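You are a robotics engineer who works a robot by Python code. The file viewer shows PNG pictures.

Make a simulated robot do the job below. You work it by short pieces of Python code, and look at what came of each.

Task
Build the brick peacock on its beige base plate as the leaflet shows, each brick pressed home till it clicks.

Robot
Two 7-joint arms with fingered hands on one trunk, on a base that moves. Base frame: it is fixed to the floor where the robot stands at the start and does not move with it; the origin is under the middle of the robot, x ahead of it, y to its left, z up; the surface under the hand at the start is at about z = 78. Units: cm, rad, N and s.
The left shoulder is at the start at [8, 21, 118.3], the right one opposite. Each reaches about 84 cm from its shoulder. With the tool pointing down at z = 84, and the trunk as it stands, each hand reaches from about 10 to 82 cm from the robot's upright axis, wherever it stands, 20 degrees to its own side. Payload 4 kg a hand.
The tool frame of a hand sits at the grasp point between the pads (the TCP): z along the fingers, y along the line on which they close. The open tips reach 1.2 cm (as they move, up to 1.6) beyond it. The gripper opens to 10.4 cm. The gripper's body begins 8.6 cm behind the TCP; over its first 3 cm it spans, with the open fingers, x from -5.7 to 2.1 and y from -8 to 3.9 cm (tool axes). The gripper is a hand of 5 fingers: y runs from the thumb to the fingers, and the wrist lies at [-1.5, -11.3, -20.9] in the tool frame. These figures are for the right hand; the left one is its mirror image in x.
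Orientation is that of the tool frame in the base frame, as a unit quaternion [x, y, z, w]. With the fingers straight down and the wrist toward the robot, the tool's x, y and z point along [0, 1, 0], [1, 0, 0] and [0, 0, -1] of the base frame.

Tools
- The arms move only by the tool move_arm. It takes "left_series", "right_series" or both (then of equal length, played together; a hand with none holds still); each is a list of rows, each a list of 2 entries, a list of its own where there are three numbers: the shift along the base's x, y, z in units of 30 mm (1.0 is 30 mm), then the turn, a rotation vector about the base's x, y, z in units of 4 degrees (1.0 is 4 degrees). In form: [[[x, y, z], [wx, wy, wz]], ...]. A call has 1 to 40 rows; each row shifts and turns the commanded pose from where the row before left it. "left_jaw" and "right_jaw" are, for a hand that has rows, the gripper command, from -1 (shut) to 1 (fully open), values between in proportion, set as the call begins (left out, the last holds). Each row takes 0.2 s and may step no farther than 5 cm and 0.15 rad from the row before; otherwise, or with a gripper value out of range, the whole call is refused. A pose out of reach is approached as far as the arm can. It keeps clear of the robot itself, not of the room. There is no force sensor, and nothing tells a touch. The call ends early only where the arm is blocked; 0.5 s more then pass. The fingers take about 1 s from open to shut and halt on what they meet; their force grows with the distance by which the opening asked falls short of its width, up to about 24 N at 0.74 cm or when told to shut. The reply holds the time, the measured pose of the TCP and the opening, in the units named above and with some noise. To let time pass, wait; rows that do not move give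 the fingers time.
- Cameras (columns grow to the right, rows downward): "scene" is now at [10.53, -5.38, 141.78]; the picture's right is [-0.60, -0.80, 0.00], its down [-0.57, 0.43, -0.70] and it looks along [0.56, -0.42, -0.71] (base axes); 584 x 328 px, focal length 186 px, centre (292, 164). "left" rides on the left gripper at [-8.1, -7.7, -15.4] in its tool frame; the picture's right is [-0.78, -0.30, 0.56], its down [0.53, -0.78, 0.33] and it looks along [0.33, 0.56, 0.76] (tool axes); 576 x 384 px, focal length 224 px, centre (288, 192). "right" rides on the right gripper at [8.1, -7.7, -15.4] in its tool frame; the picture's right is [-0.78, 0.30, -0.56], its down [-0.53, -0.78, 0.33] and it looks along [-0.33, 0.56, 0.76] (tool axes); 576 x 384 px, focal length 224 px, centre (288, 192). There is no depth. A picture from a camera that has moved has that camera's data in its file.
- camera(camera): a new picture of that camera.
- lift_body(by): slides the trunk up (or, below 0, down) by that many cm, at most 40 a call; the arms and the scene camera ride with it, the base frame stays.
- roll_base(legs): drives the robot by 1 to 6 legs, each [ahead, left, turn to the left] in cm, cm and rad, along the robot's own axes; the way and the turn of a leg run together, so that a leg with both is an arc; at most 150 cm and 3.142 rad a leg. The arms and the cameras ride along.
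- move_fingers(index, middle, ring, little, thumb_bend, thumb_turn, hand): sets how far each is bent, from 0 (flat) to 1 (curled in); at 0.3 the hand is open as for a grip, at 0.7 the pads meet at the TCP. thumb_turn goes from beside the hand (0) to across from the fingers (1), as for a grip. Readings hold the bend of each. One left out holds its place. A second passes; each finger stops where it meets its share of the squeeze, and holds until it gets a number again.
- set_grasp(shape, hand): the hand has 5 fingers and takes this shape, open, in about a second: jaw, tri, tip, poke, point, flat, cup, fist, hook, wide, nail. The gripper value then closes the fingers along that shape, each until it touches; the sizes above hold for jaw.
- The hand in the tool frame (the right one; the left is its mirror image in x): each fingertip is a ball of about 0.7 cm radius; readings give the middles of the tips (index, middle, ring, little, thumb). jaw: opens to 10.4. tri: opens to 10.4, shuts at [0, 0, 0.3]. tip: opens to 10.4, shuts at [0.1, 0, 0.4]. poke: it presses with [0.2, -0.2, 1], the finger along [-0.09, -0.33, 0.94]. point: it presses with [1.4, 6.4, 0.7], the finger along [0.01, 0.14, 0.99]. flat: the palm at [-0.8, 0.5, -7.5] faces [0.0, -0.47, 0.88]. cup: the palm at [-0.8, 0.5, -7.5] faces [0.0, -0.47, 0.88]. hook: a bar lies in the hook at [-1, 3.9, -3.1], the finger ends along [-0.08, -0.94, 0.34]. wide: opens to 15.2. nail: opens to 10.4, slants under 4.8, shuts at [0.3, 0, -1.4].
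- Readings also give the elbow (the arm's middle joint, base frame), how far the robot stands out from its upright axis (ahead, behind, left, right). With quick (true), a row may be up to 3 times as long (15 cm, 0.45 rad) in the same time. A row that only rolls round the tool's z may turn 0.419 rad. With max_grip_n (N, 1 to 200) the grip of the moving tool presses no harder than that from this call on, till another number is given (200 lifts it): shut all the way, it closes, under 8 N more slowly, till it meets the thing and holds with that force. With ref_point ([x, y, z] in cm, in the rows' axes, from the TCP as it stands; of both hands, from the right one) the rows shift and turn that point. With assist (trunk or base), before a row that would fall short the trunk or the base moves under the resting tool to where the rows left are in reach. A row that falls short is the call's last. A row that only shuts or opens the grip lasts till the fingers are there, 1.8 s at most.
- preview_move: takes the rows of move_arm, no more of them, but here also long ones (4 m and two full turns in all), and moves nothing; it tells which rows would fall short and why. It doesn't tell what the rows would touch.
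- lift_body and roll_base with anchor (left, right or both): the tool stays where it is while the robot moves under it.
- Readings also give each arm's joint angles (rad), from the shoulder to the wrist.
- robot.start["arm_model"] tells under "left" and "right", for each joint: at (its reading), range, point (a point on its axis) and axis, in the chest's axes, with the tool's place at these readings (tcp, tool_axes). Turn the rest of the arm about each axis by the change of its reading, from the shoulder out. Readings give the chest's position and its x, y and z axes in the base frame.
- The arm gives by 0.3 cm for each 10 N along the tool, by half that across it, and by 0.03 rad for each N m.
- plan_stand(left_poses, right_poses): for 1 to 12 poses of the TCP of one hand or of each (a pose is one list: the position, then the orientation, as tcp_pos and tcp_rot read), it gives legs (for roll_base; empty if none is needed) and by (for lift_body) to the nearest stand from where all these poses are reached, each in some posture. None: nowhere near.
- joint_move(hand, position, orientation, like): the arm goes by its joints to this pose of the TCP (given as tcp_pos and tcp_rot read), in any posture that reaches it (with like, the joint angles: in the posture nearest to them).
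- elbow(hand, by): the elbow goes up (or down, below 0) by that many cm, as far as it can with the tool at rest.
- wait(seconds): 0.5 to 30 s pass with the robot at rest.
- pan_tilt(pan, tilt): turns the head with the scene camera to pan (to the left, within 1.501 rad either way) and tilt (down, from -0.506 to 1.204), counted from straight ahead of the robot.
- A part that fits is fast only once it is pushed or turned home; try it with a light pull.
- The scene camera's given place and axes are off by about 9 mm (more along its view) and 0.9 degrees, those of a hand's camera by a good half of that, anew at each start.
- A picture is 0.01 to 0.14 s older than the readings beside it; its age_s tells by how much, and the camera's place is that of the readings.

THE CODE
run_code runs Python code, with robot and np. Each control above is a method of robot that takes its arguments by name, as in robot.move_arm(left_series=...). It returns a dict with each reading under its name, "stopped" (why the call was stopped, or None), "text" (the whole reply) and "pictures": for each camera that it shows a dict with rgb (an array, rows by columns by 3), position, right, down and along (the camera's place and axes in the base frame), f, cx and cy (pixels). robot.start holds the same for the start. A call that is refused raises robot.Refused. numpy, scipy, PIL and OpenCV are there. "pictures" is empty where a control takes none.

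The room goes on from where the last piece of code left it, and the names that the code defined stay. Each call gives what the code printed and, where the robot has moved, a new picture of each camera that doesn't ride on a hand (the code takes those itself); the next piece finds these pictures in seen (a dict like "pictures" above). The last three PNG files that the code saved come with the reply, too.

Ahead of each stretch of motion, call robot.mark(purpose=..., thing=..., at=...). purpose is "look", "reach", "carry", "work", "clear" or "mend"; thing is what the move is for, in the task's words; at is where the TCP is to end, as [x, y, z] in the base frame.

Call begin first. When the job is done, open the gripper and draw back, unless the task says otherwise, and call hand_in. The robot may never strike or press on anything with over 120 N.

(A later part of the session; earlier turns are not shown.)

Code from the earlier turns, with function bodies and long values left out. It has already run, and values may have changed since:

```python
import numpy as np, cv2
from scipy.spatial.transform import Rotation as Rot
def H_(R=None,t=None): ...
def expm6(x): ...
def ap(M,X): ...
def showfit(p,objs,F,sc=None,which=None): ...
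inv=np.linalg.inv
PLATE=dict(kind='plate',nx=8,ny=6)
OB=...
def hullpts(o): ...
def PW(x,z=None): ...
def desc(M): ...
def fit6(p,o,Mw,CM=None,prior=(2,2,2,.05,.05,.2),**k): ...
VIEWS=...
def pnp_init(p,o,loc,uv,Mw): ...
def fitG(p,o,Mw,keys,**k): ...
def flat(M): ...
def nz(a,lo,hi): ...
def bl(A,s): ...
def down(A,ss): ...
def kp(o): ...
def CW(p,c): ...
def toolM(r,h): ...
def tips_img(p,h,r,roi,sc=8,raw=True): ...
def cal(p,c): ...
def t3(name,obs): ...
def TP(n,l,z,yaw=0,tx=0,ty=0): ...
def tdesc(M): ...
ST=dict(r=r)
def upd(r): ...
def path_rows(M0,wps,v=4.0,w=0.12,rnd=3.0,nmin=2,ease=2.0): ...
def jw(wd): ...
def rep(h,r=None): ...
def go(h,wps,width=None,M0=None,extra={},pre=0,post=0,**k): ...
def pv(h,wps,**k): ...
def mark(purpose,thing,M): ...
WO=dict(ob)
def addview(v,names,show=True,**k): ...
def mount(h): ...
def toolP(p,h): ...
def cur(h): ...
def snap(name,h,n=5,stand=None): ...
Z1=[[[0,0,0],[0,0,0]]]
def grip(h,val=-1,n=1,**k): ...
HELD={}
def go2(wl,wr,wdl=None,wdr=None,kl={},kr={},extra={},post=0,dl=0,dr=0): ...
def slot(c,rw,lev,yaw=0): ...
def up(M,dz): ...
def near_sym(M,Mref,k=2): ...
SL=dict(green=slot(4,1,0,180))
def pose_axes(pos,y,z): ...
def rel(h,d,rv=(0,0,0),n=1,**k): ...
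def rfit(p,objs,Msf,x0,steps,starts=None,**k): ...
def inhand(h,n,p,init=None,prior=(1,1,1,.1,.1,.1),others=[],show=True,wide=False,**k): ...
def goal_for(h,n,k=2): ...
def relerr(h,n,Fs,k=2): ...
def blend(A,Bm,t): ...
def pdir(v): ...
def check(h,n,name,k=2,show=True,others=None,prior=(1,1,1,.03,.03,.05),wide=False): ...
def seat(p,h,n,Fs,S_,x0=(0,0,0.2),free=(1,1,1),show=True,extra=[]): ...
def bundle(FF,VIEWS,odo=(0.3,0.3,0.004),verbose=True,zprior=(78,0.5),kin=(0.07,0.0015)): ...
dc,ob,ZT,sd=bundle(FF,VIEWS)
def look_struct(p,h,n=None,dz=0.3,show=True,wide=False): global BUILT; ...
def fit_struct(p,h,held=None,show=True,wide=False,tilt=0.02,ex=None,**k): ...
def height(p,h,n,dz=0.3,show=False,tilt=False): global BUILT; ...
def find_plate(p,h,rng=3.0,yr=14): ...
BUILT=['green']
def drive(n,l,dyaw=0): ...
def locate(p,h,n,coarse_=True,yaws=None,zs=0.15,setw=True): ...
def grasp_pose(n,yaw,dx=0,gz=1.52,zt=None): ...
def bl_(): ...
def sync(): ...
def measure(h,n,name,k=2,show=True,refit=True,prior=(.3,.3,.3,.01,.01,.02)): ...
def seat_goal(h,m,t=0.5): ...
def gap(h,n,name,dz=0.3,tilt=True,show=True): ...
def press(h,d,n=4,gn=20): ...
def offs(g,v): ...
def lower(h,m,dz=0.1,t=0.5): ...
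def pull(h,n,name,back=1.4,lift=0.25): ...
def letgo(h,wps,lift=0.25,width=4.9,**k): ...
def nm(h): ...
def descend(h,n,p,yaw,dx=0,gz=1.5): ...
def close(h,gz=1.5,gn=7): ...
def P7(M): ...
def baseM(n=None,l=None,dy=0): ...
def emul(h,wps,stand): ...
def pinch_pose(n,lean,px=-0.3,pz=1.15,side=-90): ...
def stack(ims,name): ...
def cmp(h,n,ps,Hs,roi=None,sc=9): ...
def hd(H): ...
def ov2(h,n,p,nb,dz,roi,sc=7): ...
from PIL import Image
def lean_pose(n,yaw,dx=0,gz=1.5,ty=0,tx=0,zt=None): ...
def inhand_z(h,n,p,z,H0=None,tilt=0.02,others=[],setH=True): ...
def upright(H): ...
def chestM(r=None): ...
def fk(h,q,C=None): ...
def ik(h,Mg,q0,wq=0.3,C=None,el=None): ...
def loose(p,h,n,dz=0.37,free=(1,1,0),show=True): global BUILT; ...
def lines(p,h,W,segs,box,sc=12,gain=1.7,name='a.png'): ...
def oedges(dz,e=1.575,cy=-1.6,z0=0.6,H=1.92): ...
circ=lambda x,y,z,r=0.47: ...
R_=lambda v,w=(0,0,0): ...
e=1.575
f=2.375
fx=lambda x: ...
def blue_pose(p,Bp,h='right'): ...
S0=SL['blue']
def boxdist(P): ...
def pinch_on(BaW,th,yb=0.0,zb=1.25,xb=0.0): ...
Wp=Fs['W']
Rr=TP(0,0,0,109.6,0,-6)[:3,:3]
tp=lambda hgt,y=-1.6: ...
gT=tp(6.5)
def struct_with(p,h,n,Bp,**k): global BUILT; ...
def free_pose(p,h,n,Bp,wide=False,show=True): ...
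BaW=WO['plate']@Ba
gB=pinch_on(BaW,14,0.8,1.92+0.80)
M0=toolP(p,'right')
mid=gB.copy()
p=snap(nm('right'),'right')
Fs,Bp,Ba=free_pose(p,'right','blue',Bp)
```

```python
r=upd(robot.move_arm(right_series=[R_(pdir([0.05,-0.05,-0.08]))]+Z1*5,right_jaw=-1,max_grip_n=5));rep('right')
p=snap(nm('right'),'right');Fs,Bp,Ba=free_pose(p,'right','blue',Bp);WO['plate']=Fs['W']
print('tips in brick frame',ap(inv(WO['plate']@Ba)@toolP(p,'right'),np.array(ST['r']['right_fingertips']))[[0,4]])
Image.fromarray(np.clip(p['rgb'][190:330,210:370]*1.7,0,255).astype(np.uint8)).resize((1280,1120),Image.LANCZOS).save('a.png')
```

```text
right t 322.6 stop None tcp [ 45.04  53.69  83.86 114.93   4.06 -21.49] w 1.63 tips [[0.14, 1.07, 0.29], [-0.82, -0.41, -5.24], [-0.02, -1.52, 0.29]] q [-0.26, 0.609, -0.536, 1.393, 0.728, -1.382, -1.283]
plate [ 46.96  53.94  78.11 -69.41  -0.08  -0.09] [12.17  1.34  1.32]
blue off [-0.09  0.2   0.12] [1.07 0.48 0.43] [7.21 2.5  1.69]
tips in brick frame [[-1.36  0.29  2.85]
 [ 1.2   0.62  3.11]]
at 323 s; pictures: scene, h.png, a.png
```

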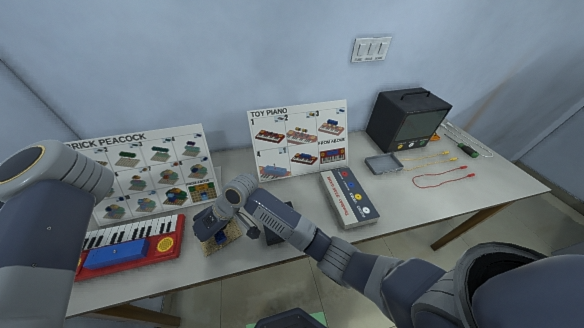

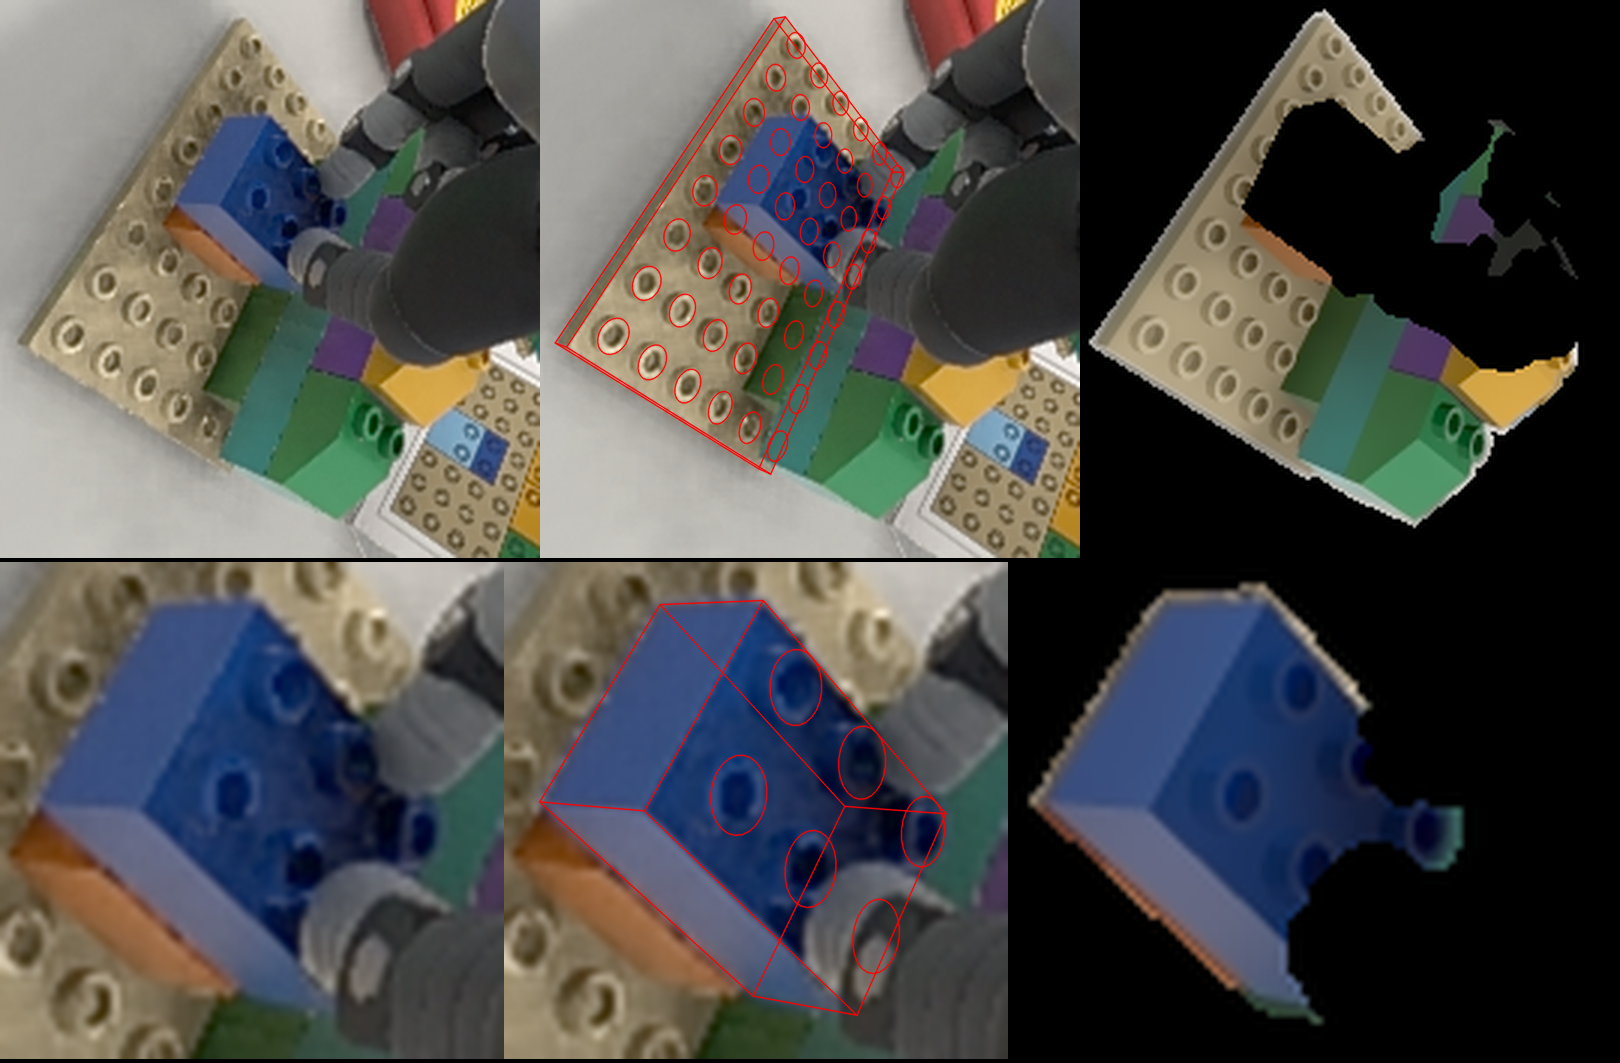

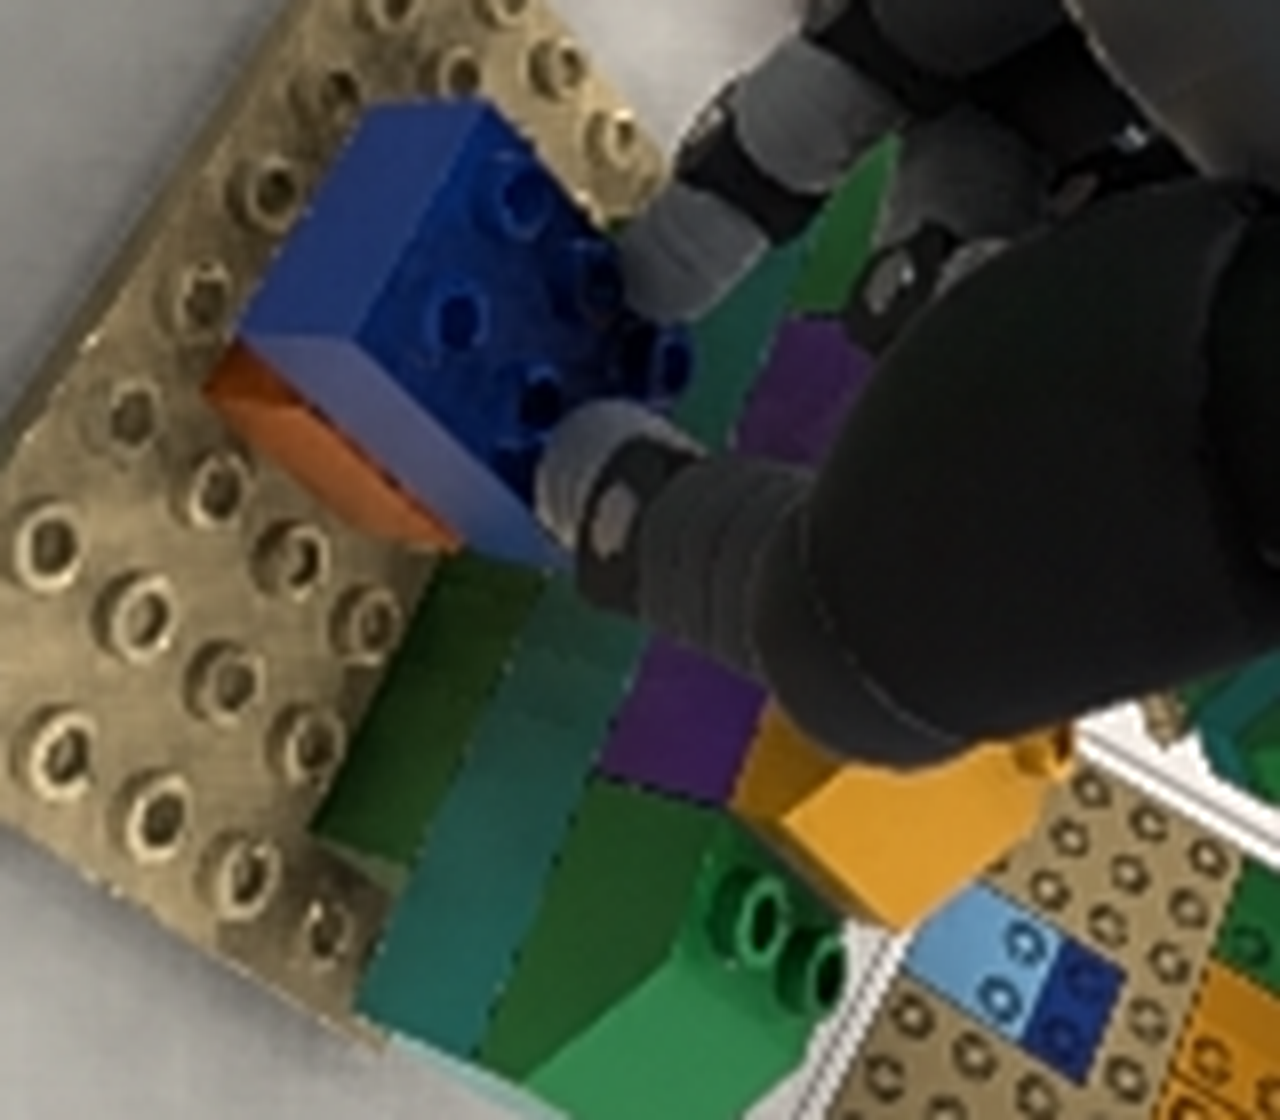

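```python
Fs2,F=loose(p,'right','blue',dz=0.33,show=False)
Wp=Fs['W'];M0=toolP(p,'right');padP=ap(inv(Wp)@M0,[[0,-0.1,0.33]])[0];print(padP)
Rr=TP(0,0,0,113.5,0,-17)[:3,:3]
tp=lambda hgt:H_(Rr,ap(Wp,[[-0.08,-1.62,hgt]])[0]-Rr@np.array([0,-0.1,0.33]))
mark('work','blue brick',tp(5.55))
a=path_rows(M0,[tp(padP[2]+0.1)],v=0.3,w=0.04,nmin=4)+Z1
r=upd(robot.move_arm(right_series=a,right_jaw=jw(0.4),max_grip_n=12));rep('right')
p=snap(nm('right'),'right');Fs,F=loose(p,'right','blue',free=(1,1,1),show=False);Fs,F=loose(p,'right','blue',dz=0.33)
print('chest',ST['r']['chest axes'][0][2],ap(inv(Fs['W'])@toolP(p,'right'),np.array(ST['r']['right_fingertips']))[[0,4]])
Image.fromarray(np.clip(p['rgb'][190:330,210:370]*1.7,0,255).astype(np.uint8)).resize((1280,1120),Image.LANCZOS).save('a.png')
```

```text
plate [ 46.97  53.95  78.11 -69.39  -0.04   0.01] [12.23  1.35  1.33]
right,back [0.03 0.05] dz 0.33 rot [ 1.26 -0.11  0.48] [7.37 2.49 1.7 ]
[-0.28 -1.74  5.61]
right t 324.3 stop None tcp [ 45.27  53.39  84.   113.6    0.11 -16.94] w 1.55 tips [[0.1, 0.94, 0.32], [-0.83, -0.26, -5.54], [-0.02, -1.52, 0.29]] q [-0.255, 0.634, -0.494, 1.337, 0.81, -1.407, -1.271]
plate [ 46.75  53.81  78.04 -68.37   0.06   0.07] [11.09  1.29  1.11]
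right,back [-0.09  0.18] dz 0.21735217465068563 rot [-1.22  4.24  0.21] [7.33 2.57 1.68]
plate [ 46.75  53.81  78.04 -68.37   0.05   0.02] [11.14  1.3   1.11]
right,back [-0.01  0.11] dz 0.33 rot [-0.96  3.87  0.16] [7.54 2.59 1.69]
chest -0.0026 [[-1.2  -1.7   5.72]
 [ 1.26 -1.51  5.79]]
at 324 s; pictures: scene, h.png, a.png
```

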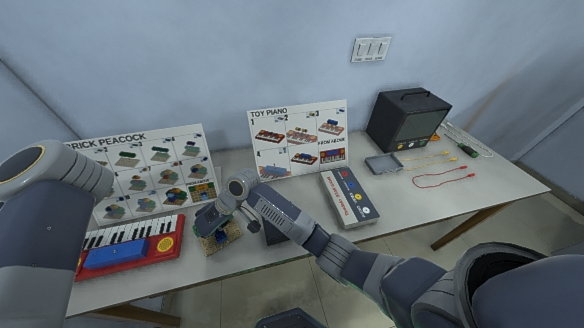

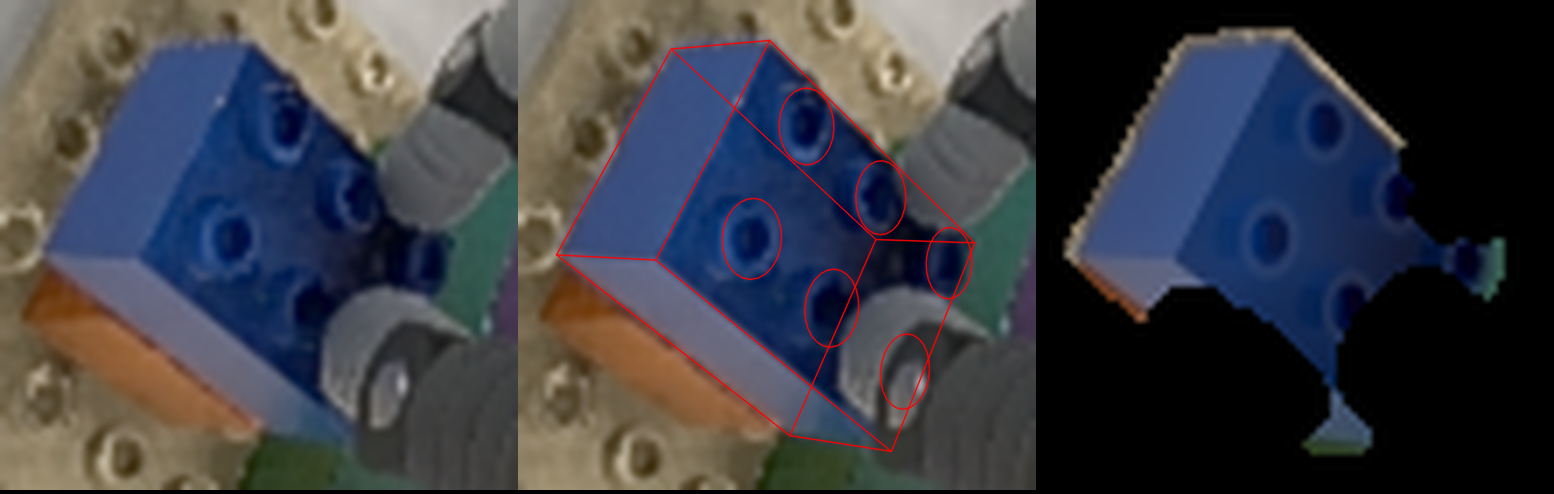

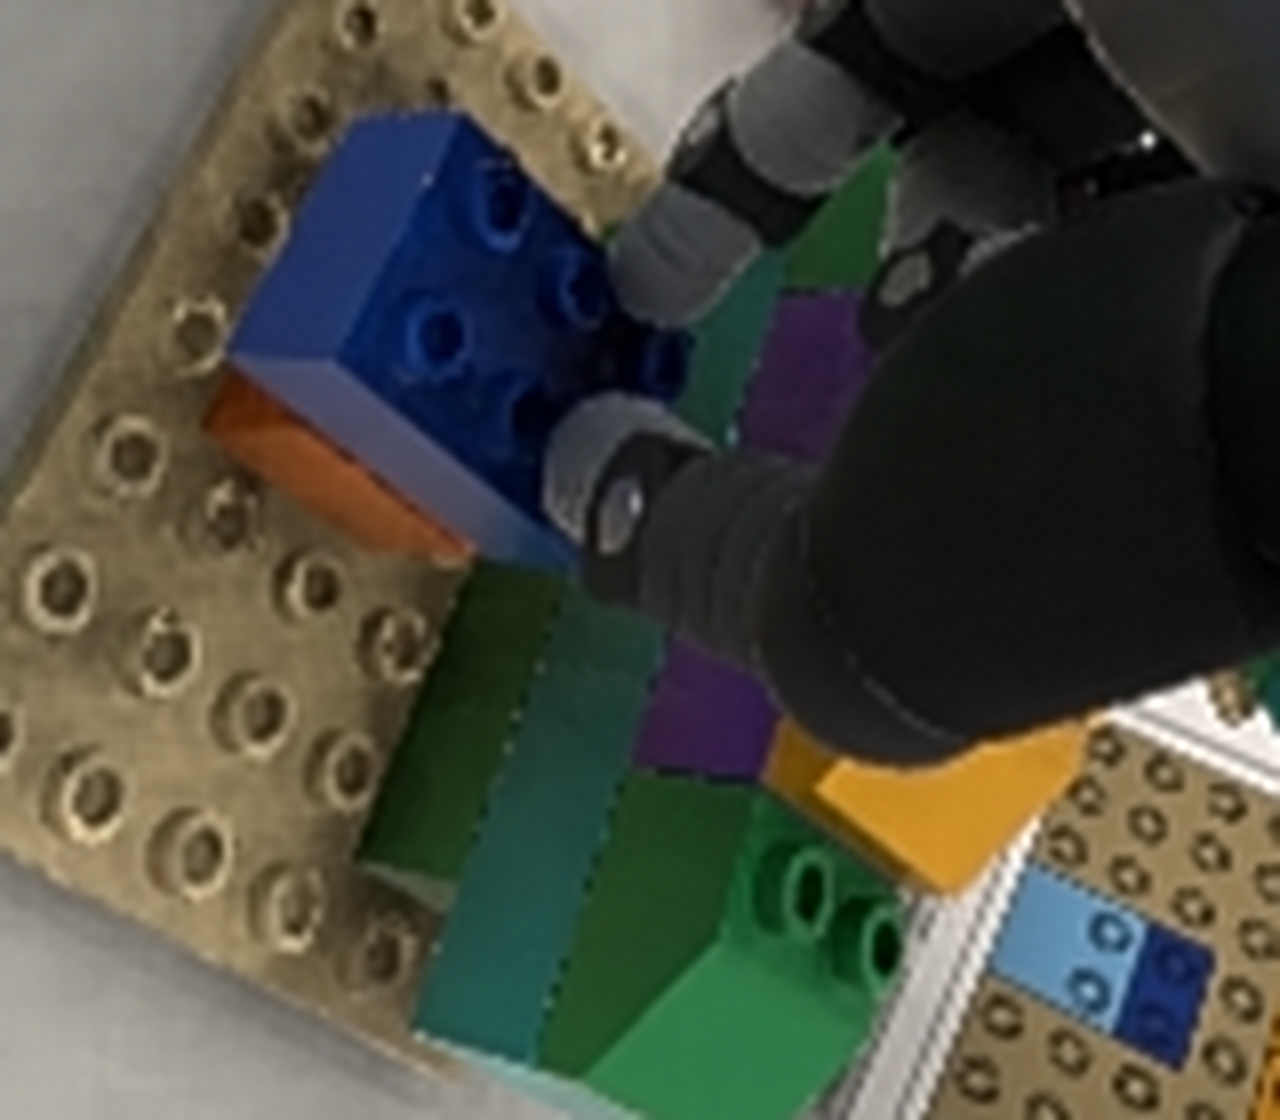

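```python
WO['plate']=Fs['W'];M0=toolP(p,'right');HELD['right']=inv(M0)@CW(p,'right')@F['Ms'][0]
Hh=HELD['right'].copy();g=Fs['W']@SL['blue']@inv(Hh);print(tdesc(M0),tdesc(up(g,0.33)))
g=offs(g,[0.0,0.03,0])
r=upd(robot.move_arm(right_series=path_rows(M0,[up(g,0.3)],v=0.2,w=0.03,nmin=3)+Z1));rep('right')
p=snap(nm('right'),'right');Fs,F=loose(p,'right','blue',free=(1,1,1),show=False);Fs,F=loose(p,'right','blue',dz=0.33)
print('chest',ST['r']['chest axes'][0][2],ap(inv(Fs['W'])@toolP(p,'right'),np.array(ST['r']['right_fingertips']))[[0,4]])
Image.fromarray(np.clip(p['rgb'][190:330,210:370]*1.7,0,255).astype(np.uint8)).resize((1280,1120),Image.LANCZOS).save('a.png')
```

```text
[ 45.1   53.43  84.09 113.57   0.02 -16.8 ] [ 44.88  53.56  84.08 113.38   3.93 -17.63]
right t 325.8 stop None tcp [ 45.04  53.64  83.85 113.37   4.27 -17.84] w 1.47 tips [[0.14, 0.46, 0.22], [-0.8, -0.18, -5.72], [0.1, -1.07, 0.12]] q [-0.276, 0.644, -0.529, 1.351, 0.738, -1.414, -1.227]
plate [ 46.71  53.28  78.16 -66.03   0.97   0.51] [12.46  1.47  1.26]
right,back [-0.09  0.31] dz 0.010616567950938571 rot [-1.8   1.67 -1.03] [6.1  2.19 1.41]
plate [ 46.69  53.28  78.17 -65.95   1.06   0.5 ] [12.57  1.49  1.28]
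right,back [0.03 0.09] dz 0.33 rot [-1.46  1.75 -0.42] [6.58 2.18 1.45]
chest -0.0028 [[-1.5  -1.56  5.47]
 [ 0.02 -1.57  5.72]]
at 326 s; pictures: scene, h.png, a.png
```

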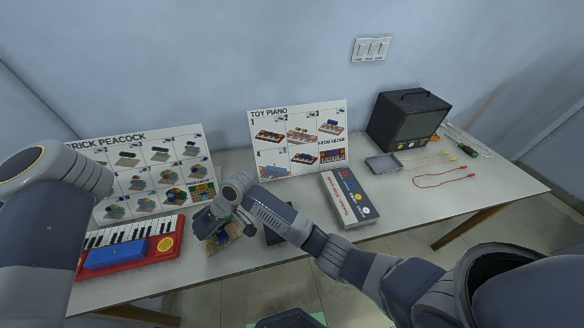

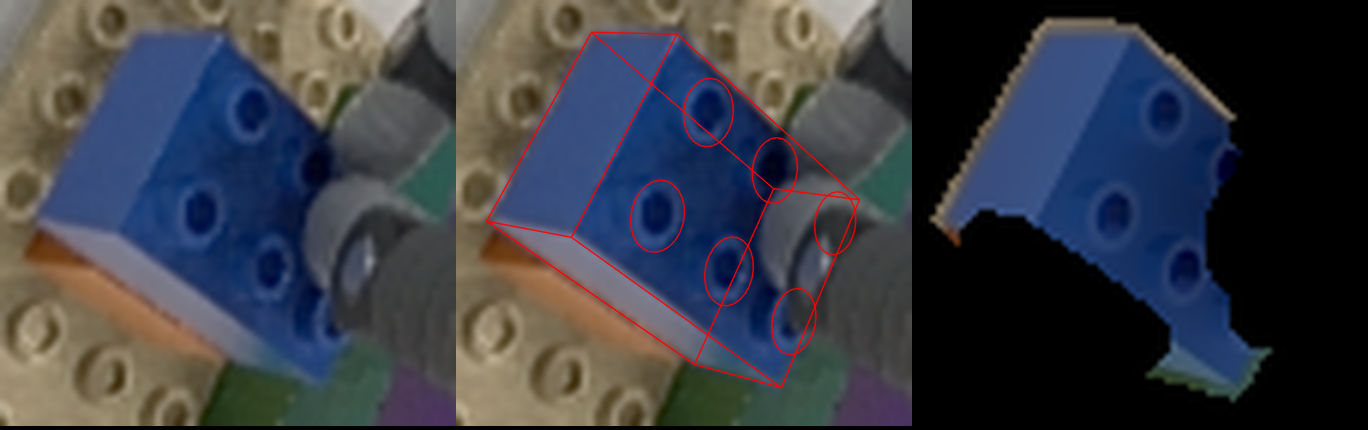

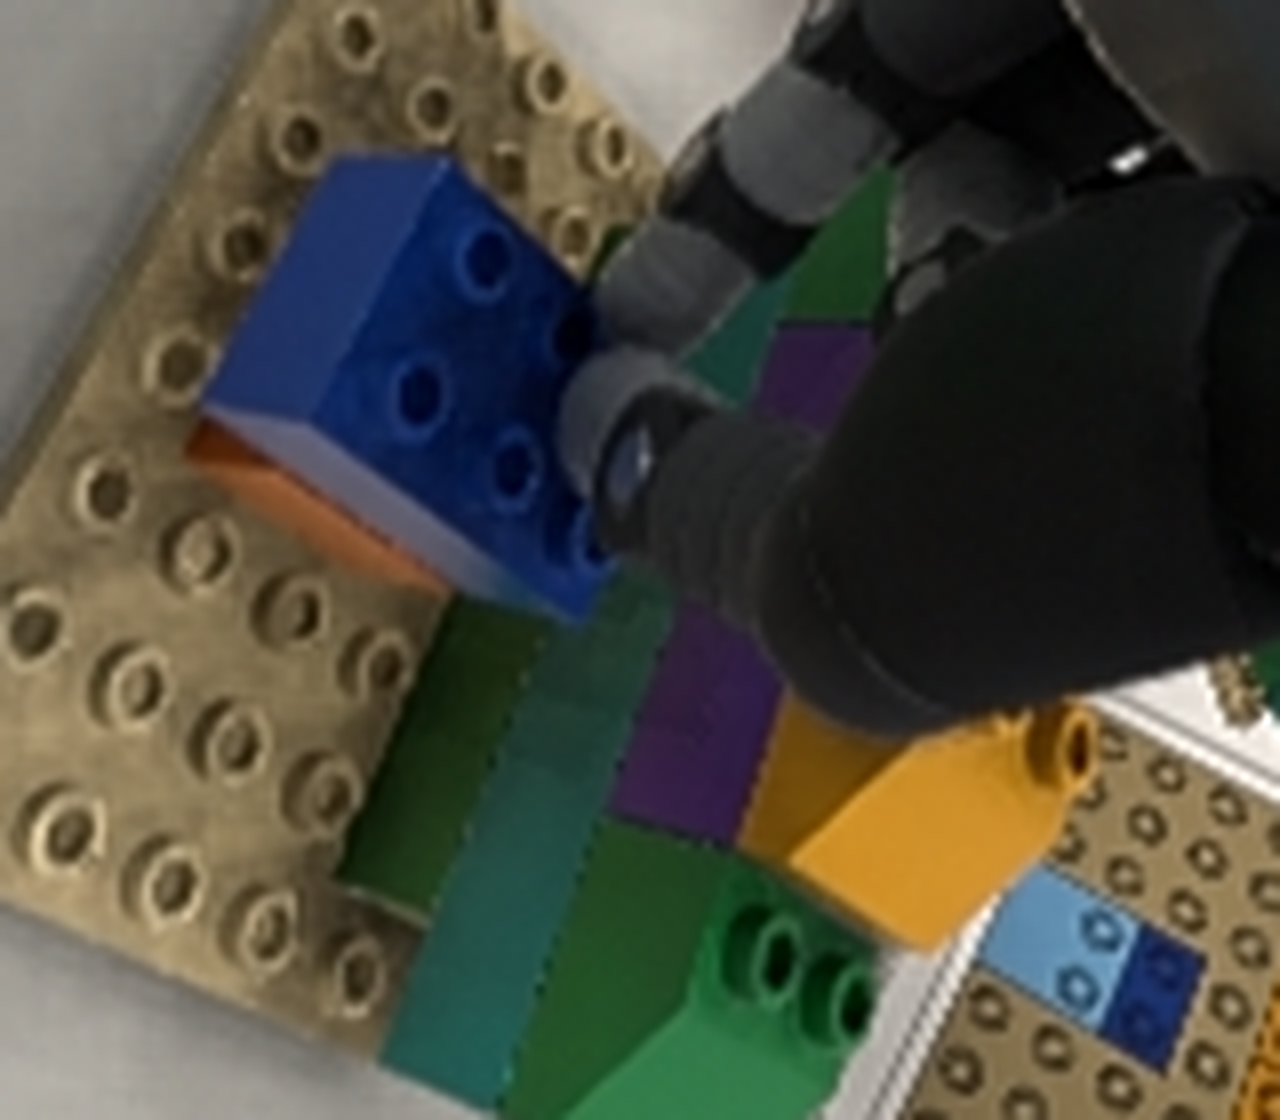

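```python
Wp=flat(Fs['W']);Wp[2,3]=ZT+0.15;M0=toolP(p,'right')
Rr=TP(0,0,0,desc(Wp)[3]+180,0,-15)[:3,:3]
tp=lambda hgt:H_(Rr,ap(Wp,[[0,-1.6,hgt]])[0]-Rr@np.array([0,-0.05,0.35]))
a=[R_([0,0,0.25]),R_([0,0,0.5])]+path_rows(up(M0,0.75),[tp(6.6)],v=0.5,w=0.05,nmin=3)
r=upd(robot.move_arm(right_series=a,right_jaw=jw(2.0)));rep('right')
p=snap(nm('right'),'right');WO['plate']=Wp;Fs,Bp,Ba=free_pose(p,'right','blue',H_(None,[0,0,0.33])@S0,wide=True);WO['plate']=Fs['W']
Fs,F=loose(p,'right','blue',dz=0.33,show=False)
print(ap(inv(Fs['W'])@toolP(p,'right'),np.array(ST['r']['right_fingertips']))[[0,4]])
Image.fromarray(np.clip(p['rgb'][190:330,210:370]*1.7,0,255).astype(np.uint8)).resize((1280,1120),Image.LANCZOS).save('a.png')
```

```text
right t 327.8 stop None tcp [ 45.23  52.77  84.85 114.05  -0.11 -15.09] w 1.9 tips [[0.03, 1.62, 0.4], [-0.85, -0.41, -4.64], [0.04, -1.81, 0.31]] q [-0.246, 0.656, -0.483, 1.333, 0.836, -1.461, -1.26]
plate [ 46.83  53.3   78.03 -66.51  -0.24  -0.21] [10.91  1.12  1.13]
blue off [-0.07  0.18  0.16] [-0.9   2.21  0.31] [6.91 2.22 1.57]
plate [ 46.85  53.32  78.02 -66.5   -0.14   0.06] [10.92  1.16  1.12]
right,back [0.02 0.06] dz 0.33 rot [-1.33  1.81  0.26] [7.09 2.19 1.58]
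[[-1.8  -1.67  6.5 ]
 [ 1.63 -1.67  6.57]]
at 328 s; pictures: scene, h.png, a.png
```

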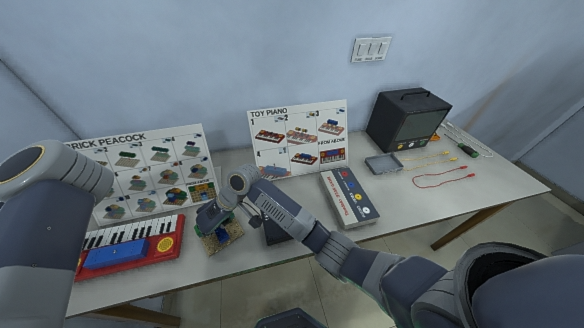

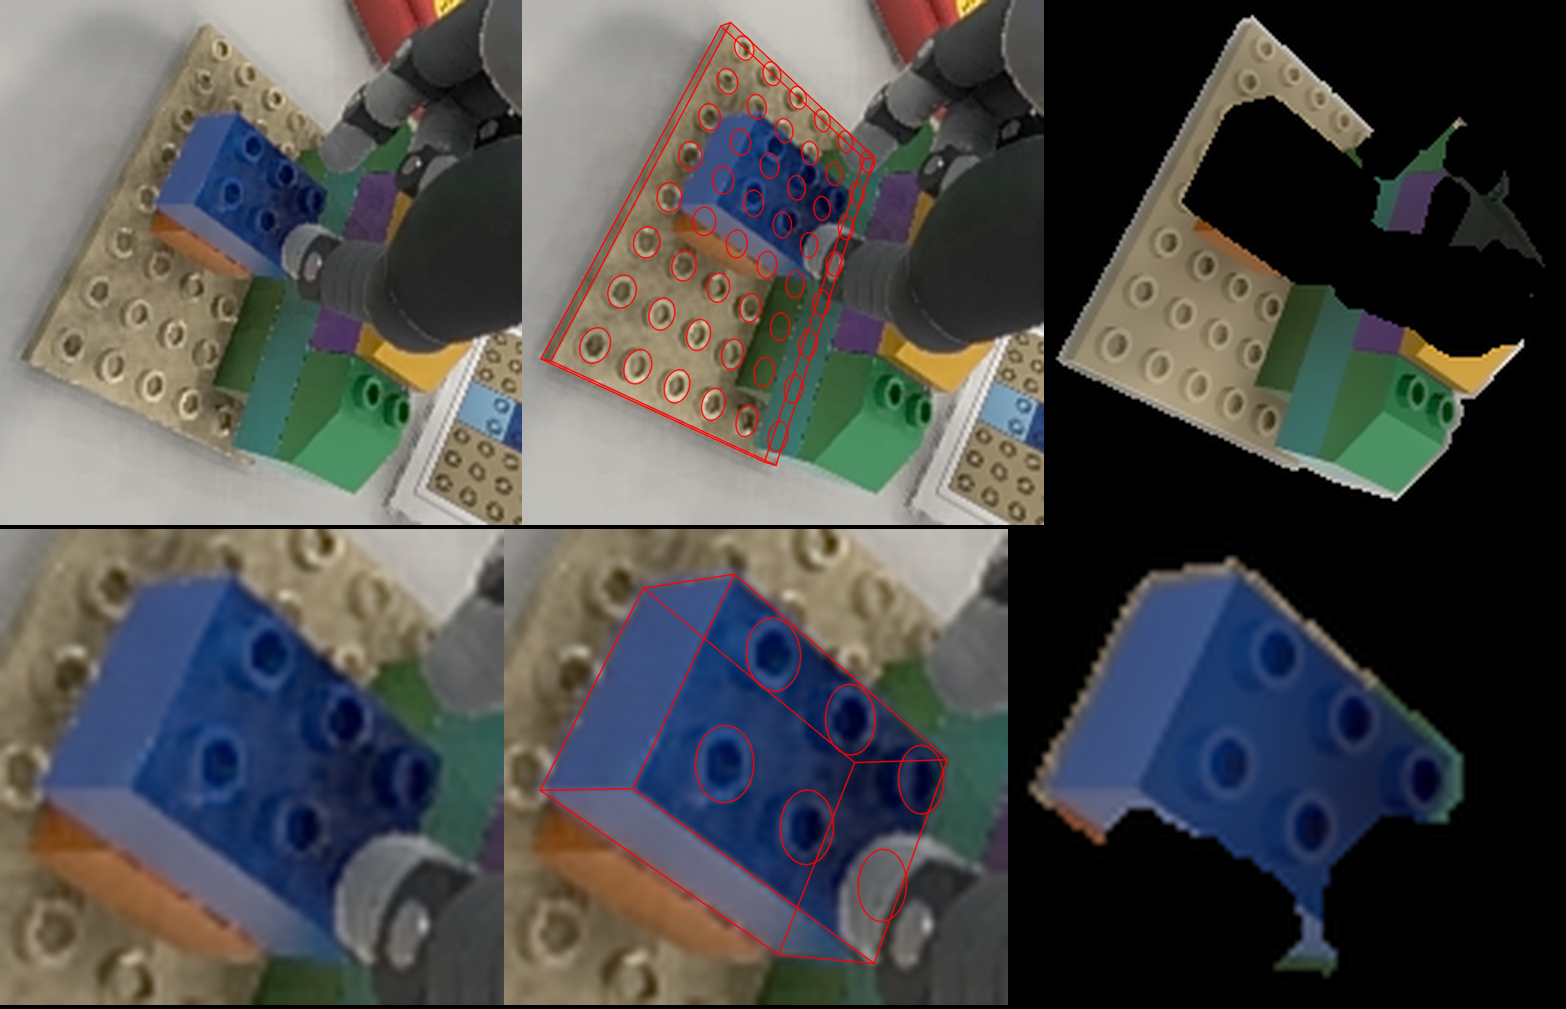

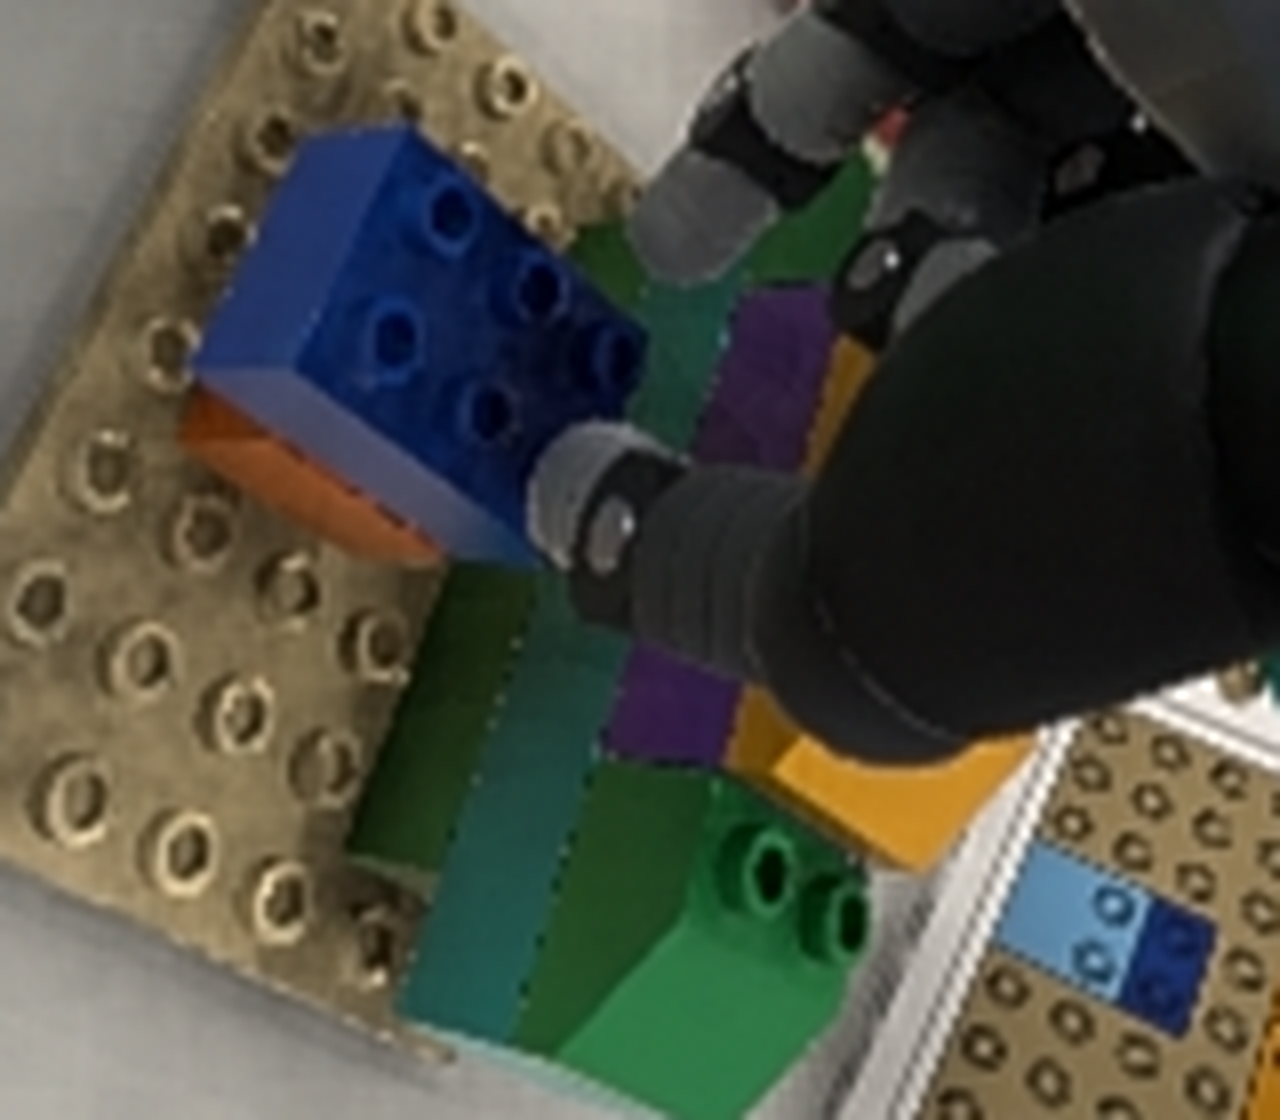

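```python
Wp=Fs['W'];M0=toolP(p,'right');Rr=M0[:3,:3]
tp=lambda hgt:H_(Rr,ap(Wp,[[0,-1.6,hgt]])[0]-Rr@np.array([0,-0.05,0.35]))
mark('work','blue brick',tp(5.55))
a=Z1*2+path_rows(M0,[tp(5.9)],v=0.4,ease=1)+path_rows(tp(5.9),[tp(4.1)],v=0.35,ease=1)+Z1
r=upd(robot.move_arm(right_series=a,right_jaw=jw(0.3),max_grip_n=16));rep('right')
d=gap('right','blue',nm('right'),dz=0.1)
p=VIEWS[list(VIEWS)[-1]][0]
print(ap(inv(WO['plate'])@toolP(p,'right'),np.array(ST['r']['right_fingertips']))[[0,4]])
Image.fromarray(np.clip(p['rgb'][190:330,210:370]*1.7,0,255).astype(np.uint8)).resize((1280,1120),Image.LANCZOS).save('a.png')
```

```text
right t 331.1 stop None tcp [ 45.25  52.5   83.9  113.94  -0.31 -15.87] w 0.35 tips [[0.13, 0.99, 0.41], [-0.89, -0.34, -4.7], [-0.04, -0.77, 0.11]] q [-0.241, 0.635, -0.485, 1.319, 0.829, -1.426, -1.292]
plate [ 46.88  53.24  77.96 -66.58  -0.07   0.13] [11.26  1.17  1.09]
seat blue [0.   0.   0.07] [0. 0. 0.] [9.39 2.28 1.66]
  dz, tilt [-0.07  0.72 -2.89]
chest tilt 0.0003 tool [ 45.2   52.55  83.81 113.84  -0.22 -15.82]
[[-1.03 -1.82  5.43]
 [ 0.73 -1.73  5.75]]
at 331 s; pictures: scene, h.png, a.png
```

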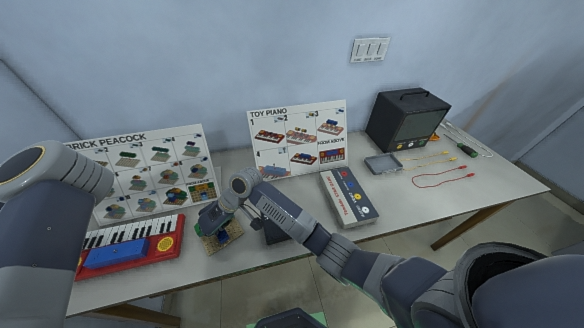

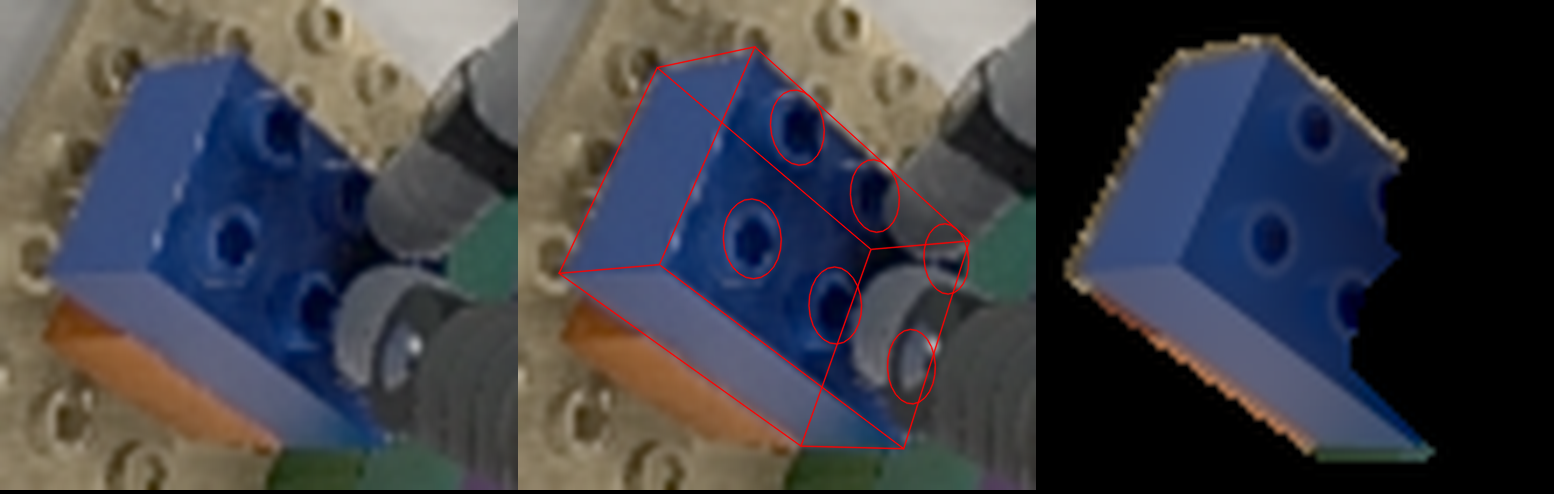

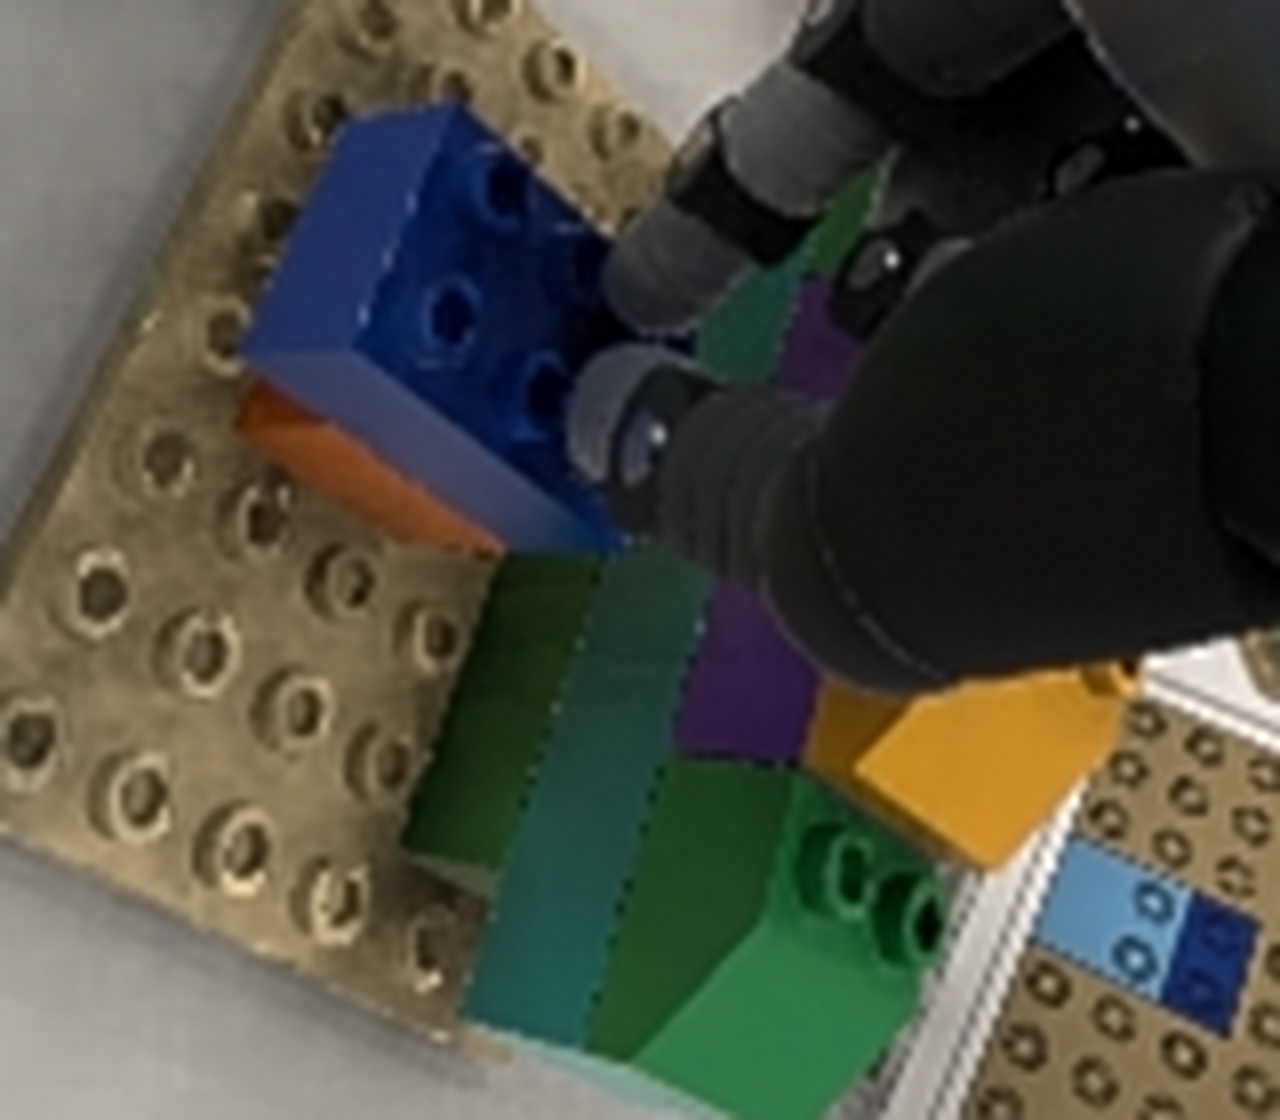

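```python
Fs,Bp,Ba=free_pose(p,'right','blue',S0,show=False)
Wp=flat(Fs['W']);Rr=toolP(p,'right')[:3,:3];Rr=TP(0,0,0,desc(Wp)[3]+180,0,-18)[:3,:3]
r=rel('right',[0,0,2.3],n=3)
M0=cur('right')
gS=H_(Rr,ap(Wp,[[0,-2.0,2.52+1.25]])[0]-Rr@np.array([0,-0.08,0.35]))
mark('work','blue brick',gS)
r=go('right',[up(gS,2.0),gS],M0=M0,width=4.6,pre=2,v=1.0,rnd=0.5)
p=snap(nm('right'),'right');Fs,Bp,Ba=free_pose(p,'right','blue',S0);WO['plate']=Fs['W']
print(ap(inv(Fs['W'])@toolP(p,'right'),np.array(ST['r']['right_fingertips']))[[0,4]])
Image.fromarray(np.clip(p['rgb'][190:330,210:370]*1.7,0,255).astype(np.uint8)).resize((1280,1120),Image.LANCZOS).save('a.png')
```

```text
plate [ 46.88  53.23  77.96 -66.6   -0.09   0.1 ] [11.16  1.15  1.07]
blue off [-0.06  0.13 -0.13] [-1.63 -0.5   0.62] [7.51 2.04 1.46]
right t 332.1 stop None tcp [ 45.33  52.53  84.85 113.92   0.01 -15.  ] w 0.26 tips [[0.07, 0.87, 0.4], [-0.89, -0.34, -4.7], [0.16, -1.09, 0.32]] q [-0.243, 0.656, -0.482, 1.333, 0.836, -1.463, -1.264]
right t 334.6 stop None tcp [ 44.88  52.59  82.05 113.5   -0.1  -17.72] w 4.4 tips [[0.01, 3.01, 0.51], [-0.89, -0.34, -4.7], [0.01, -3.2, 0.3]] q [-0.23, 0.569, -0.497, 1.351, 0.794, -1.37, -1.321]
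plate [ 46.86  53.3   78.01 -66.6    0.07   0.53] [12.38  1.41  1.2 ]
blue off [-0.06  0.14 -0.09] [-1.15 -0.47  0.65] [6.74 1.71 1.06]
[[-3.11 -1.99  3.58]
 [ 3.1  -2.05  3.78]]
at 335 s; pictures: scene, h.png, a.png
```

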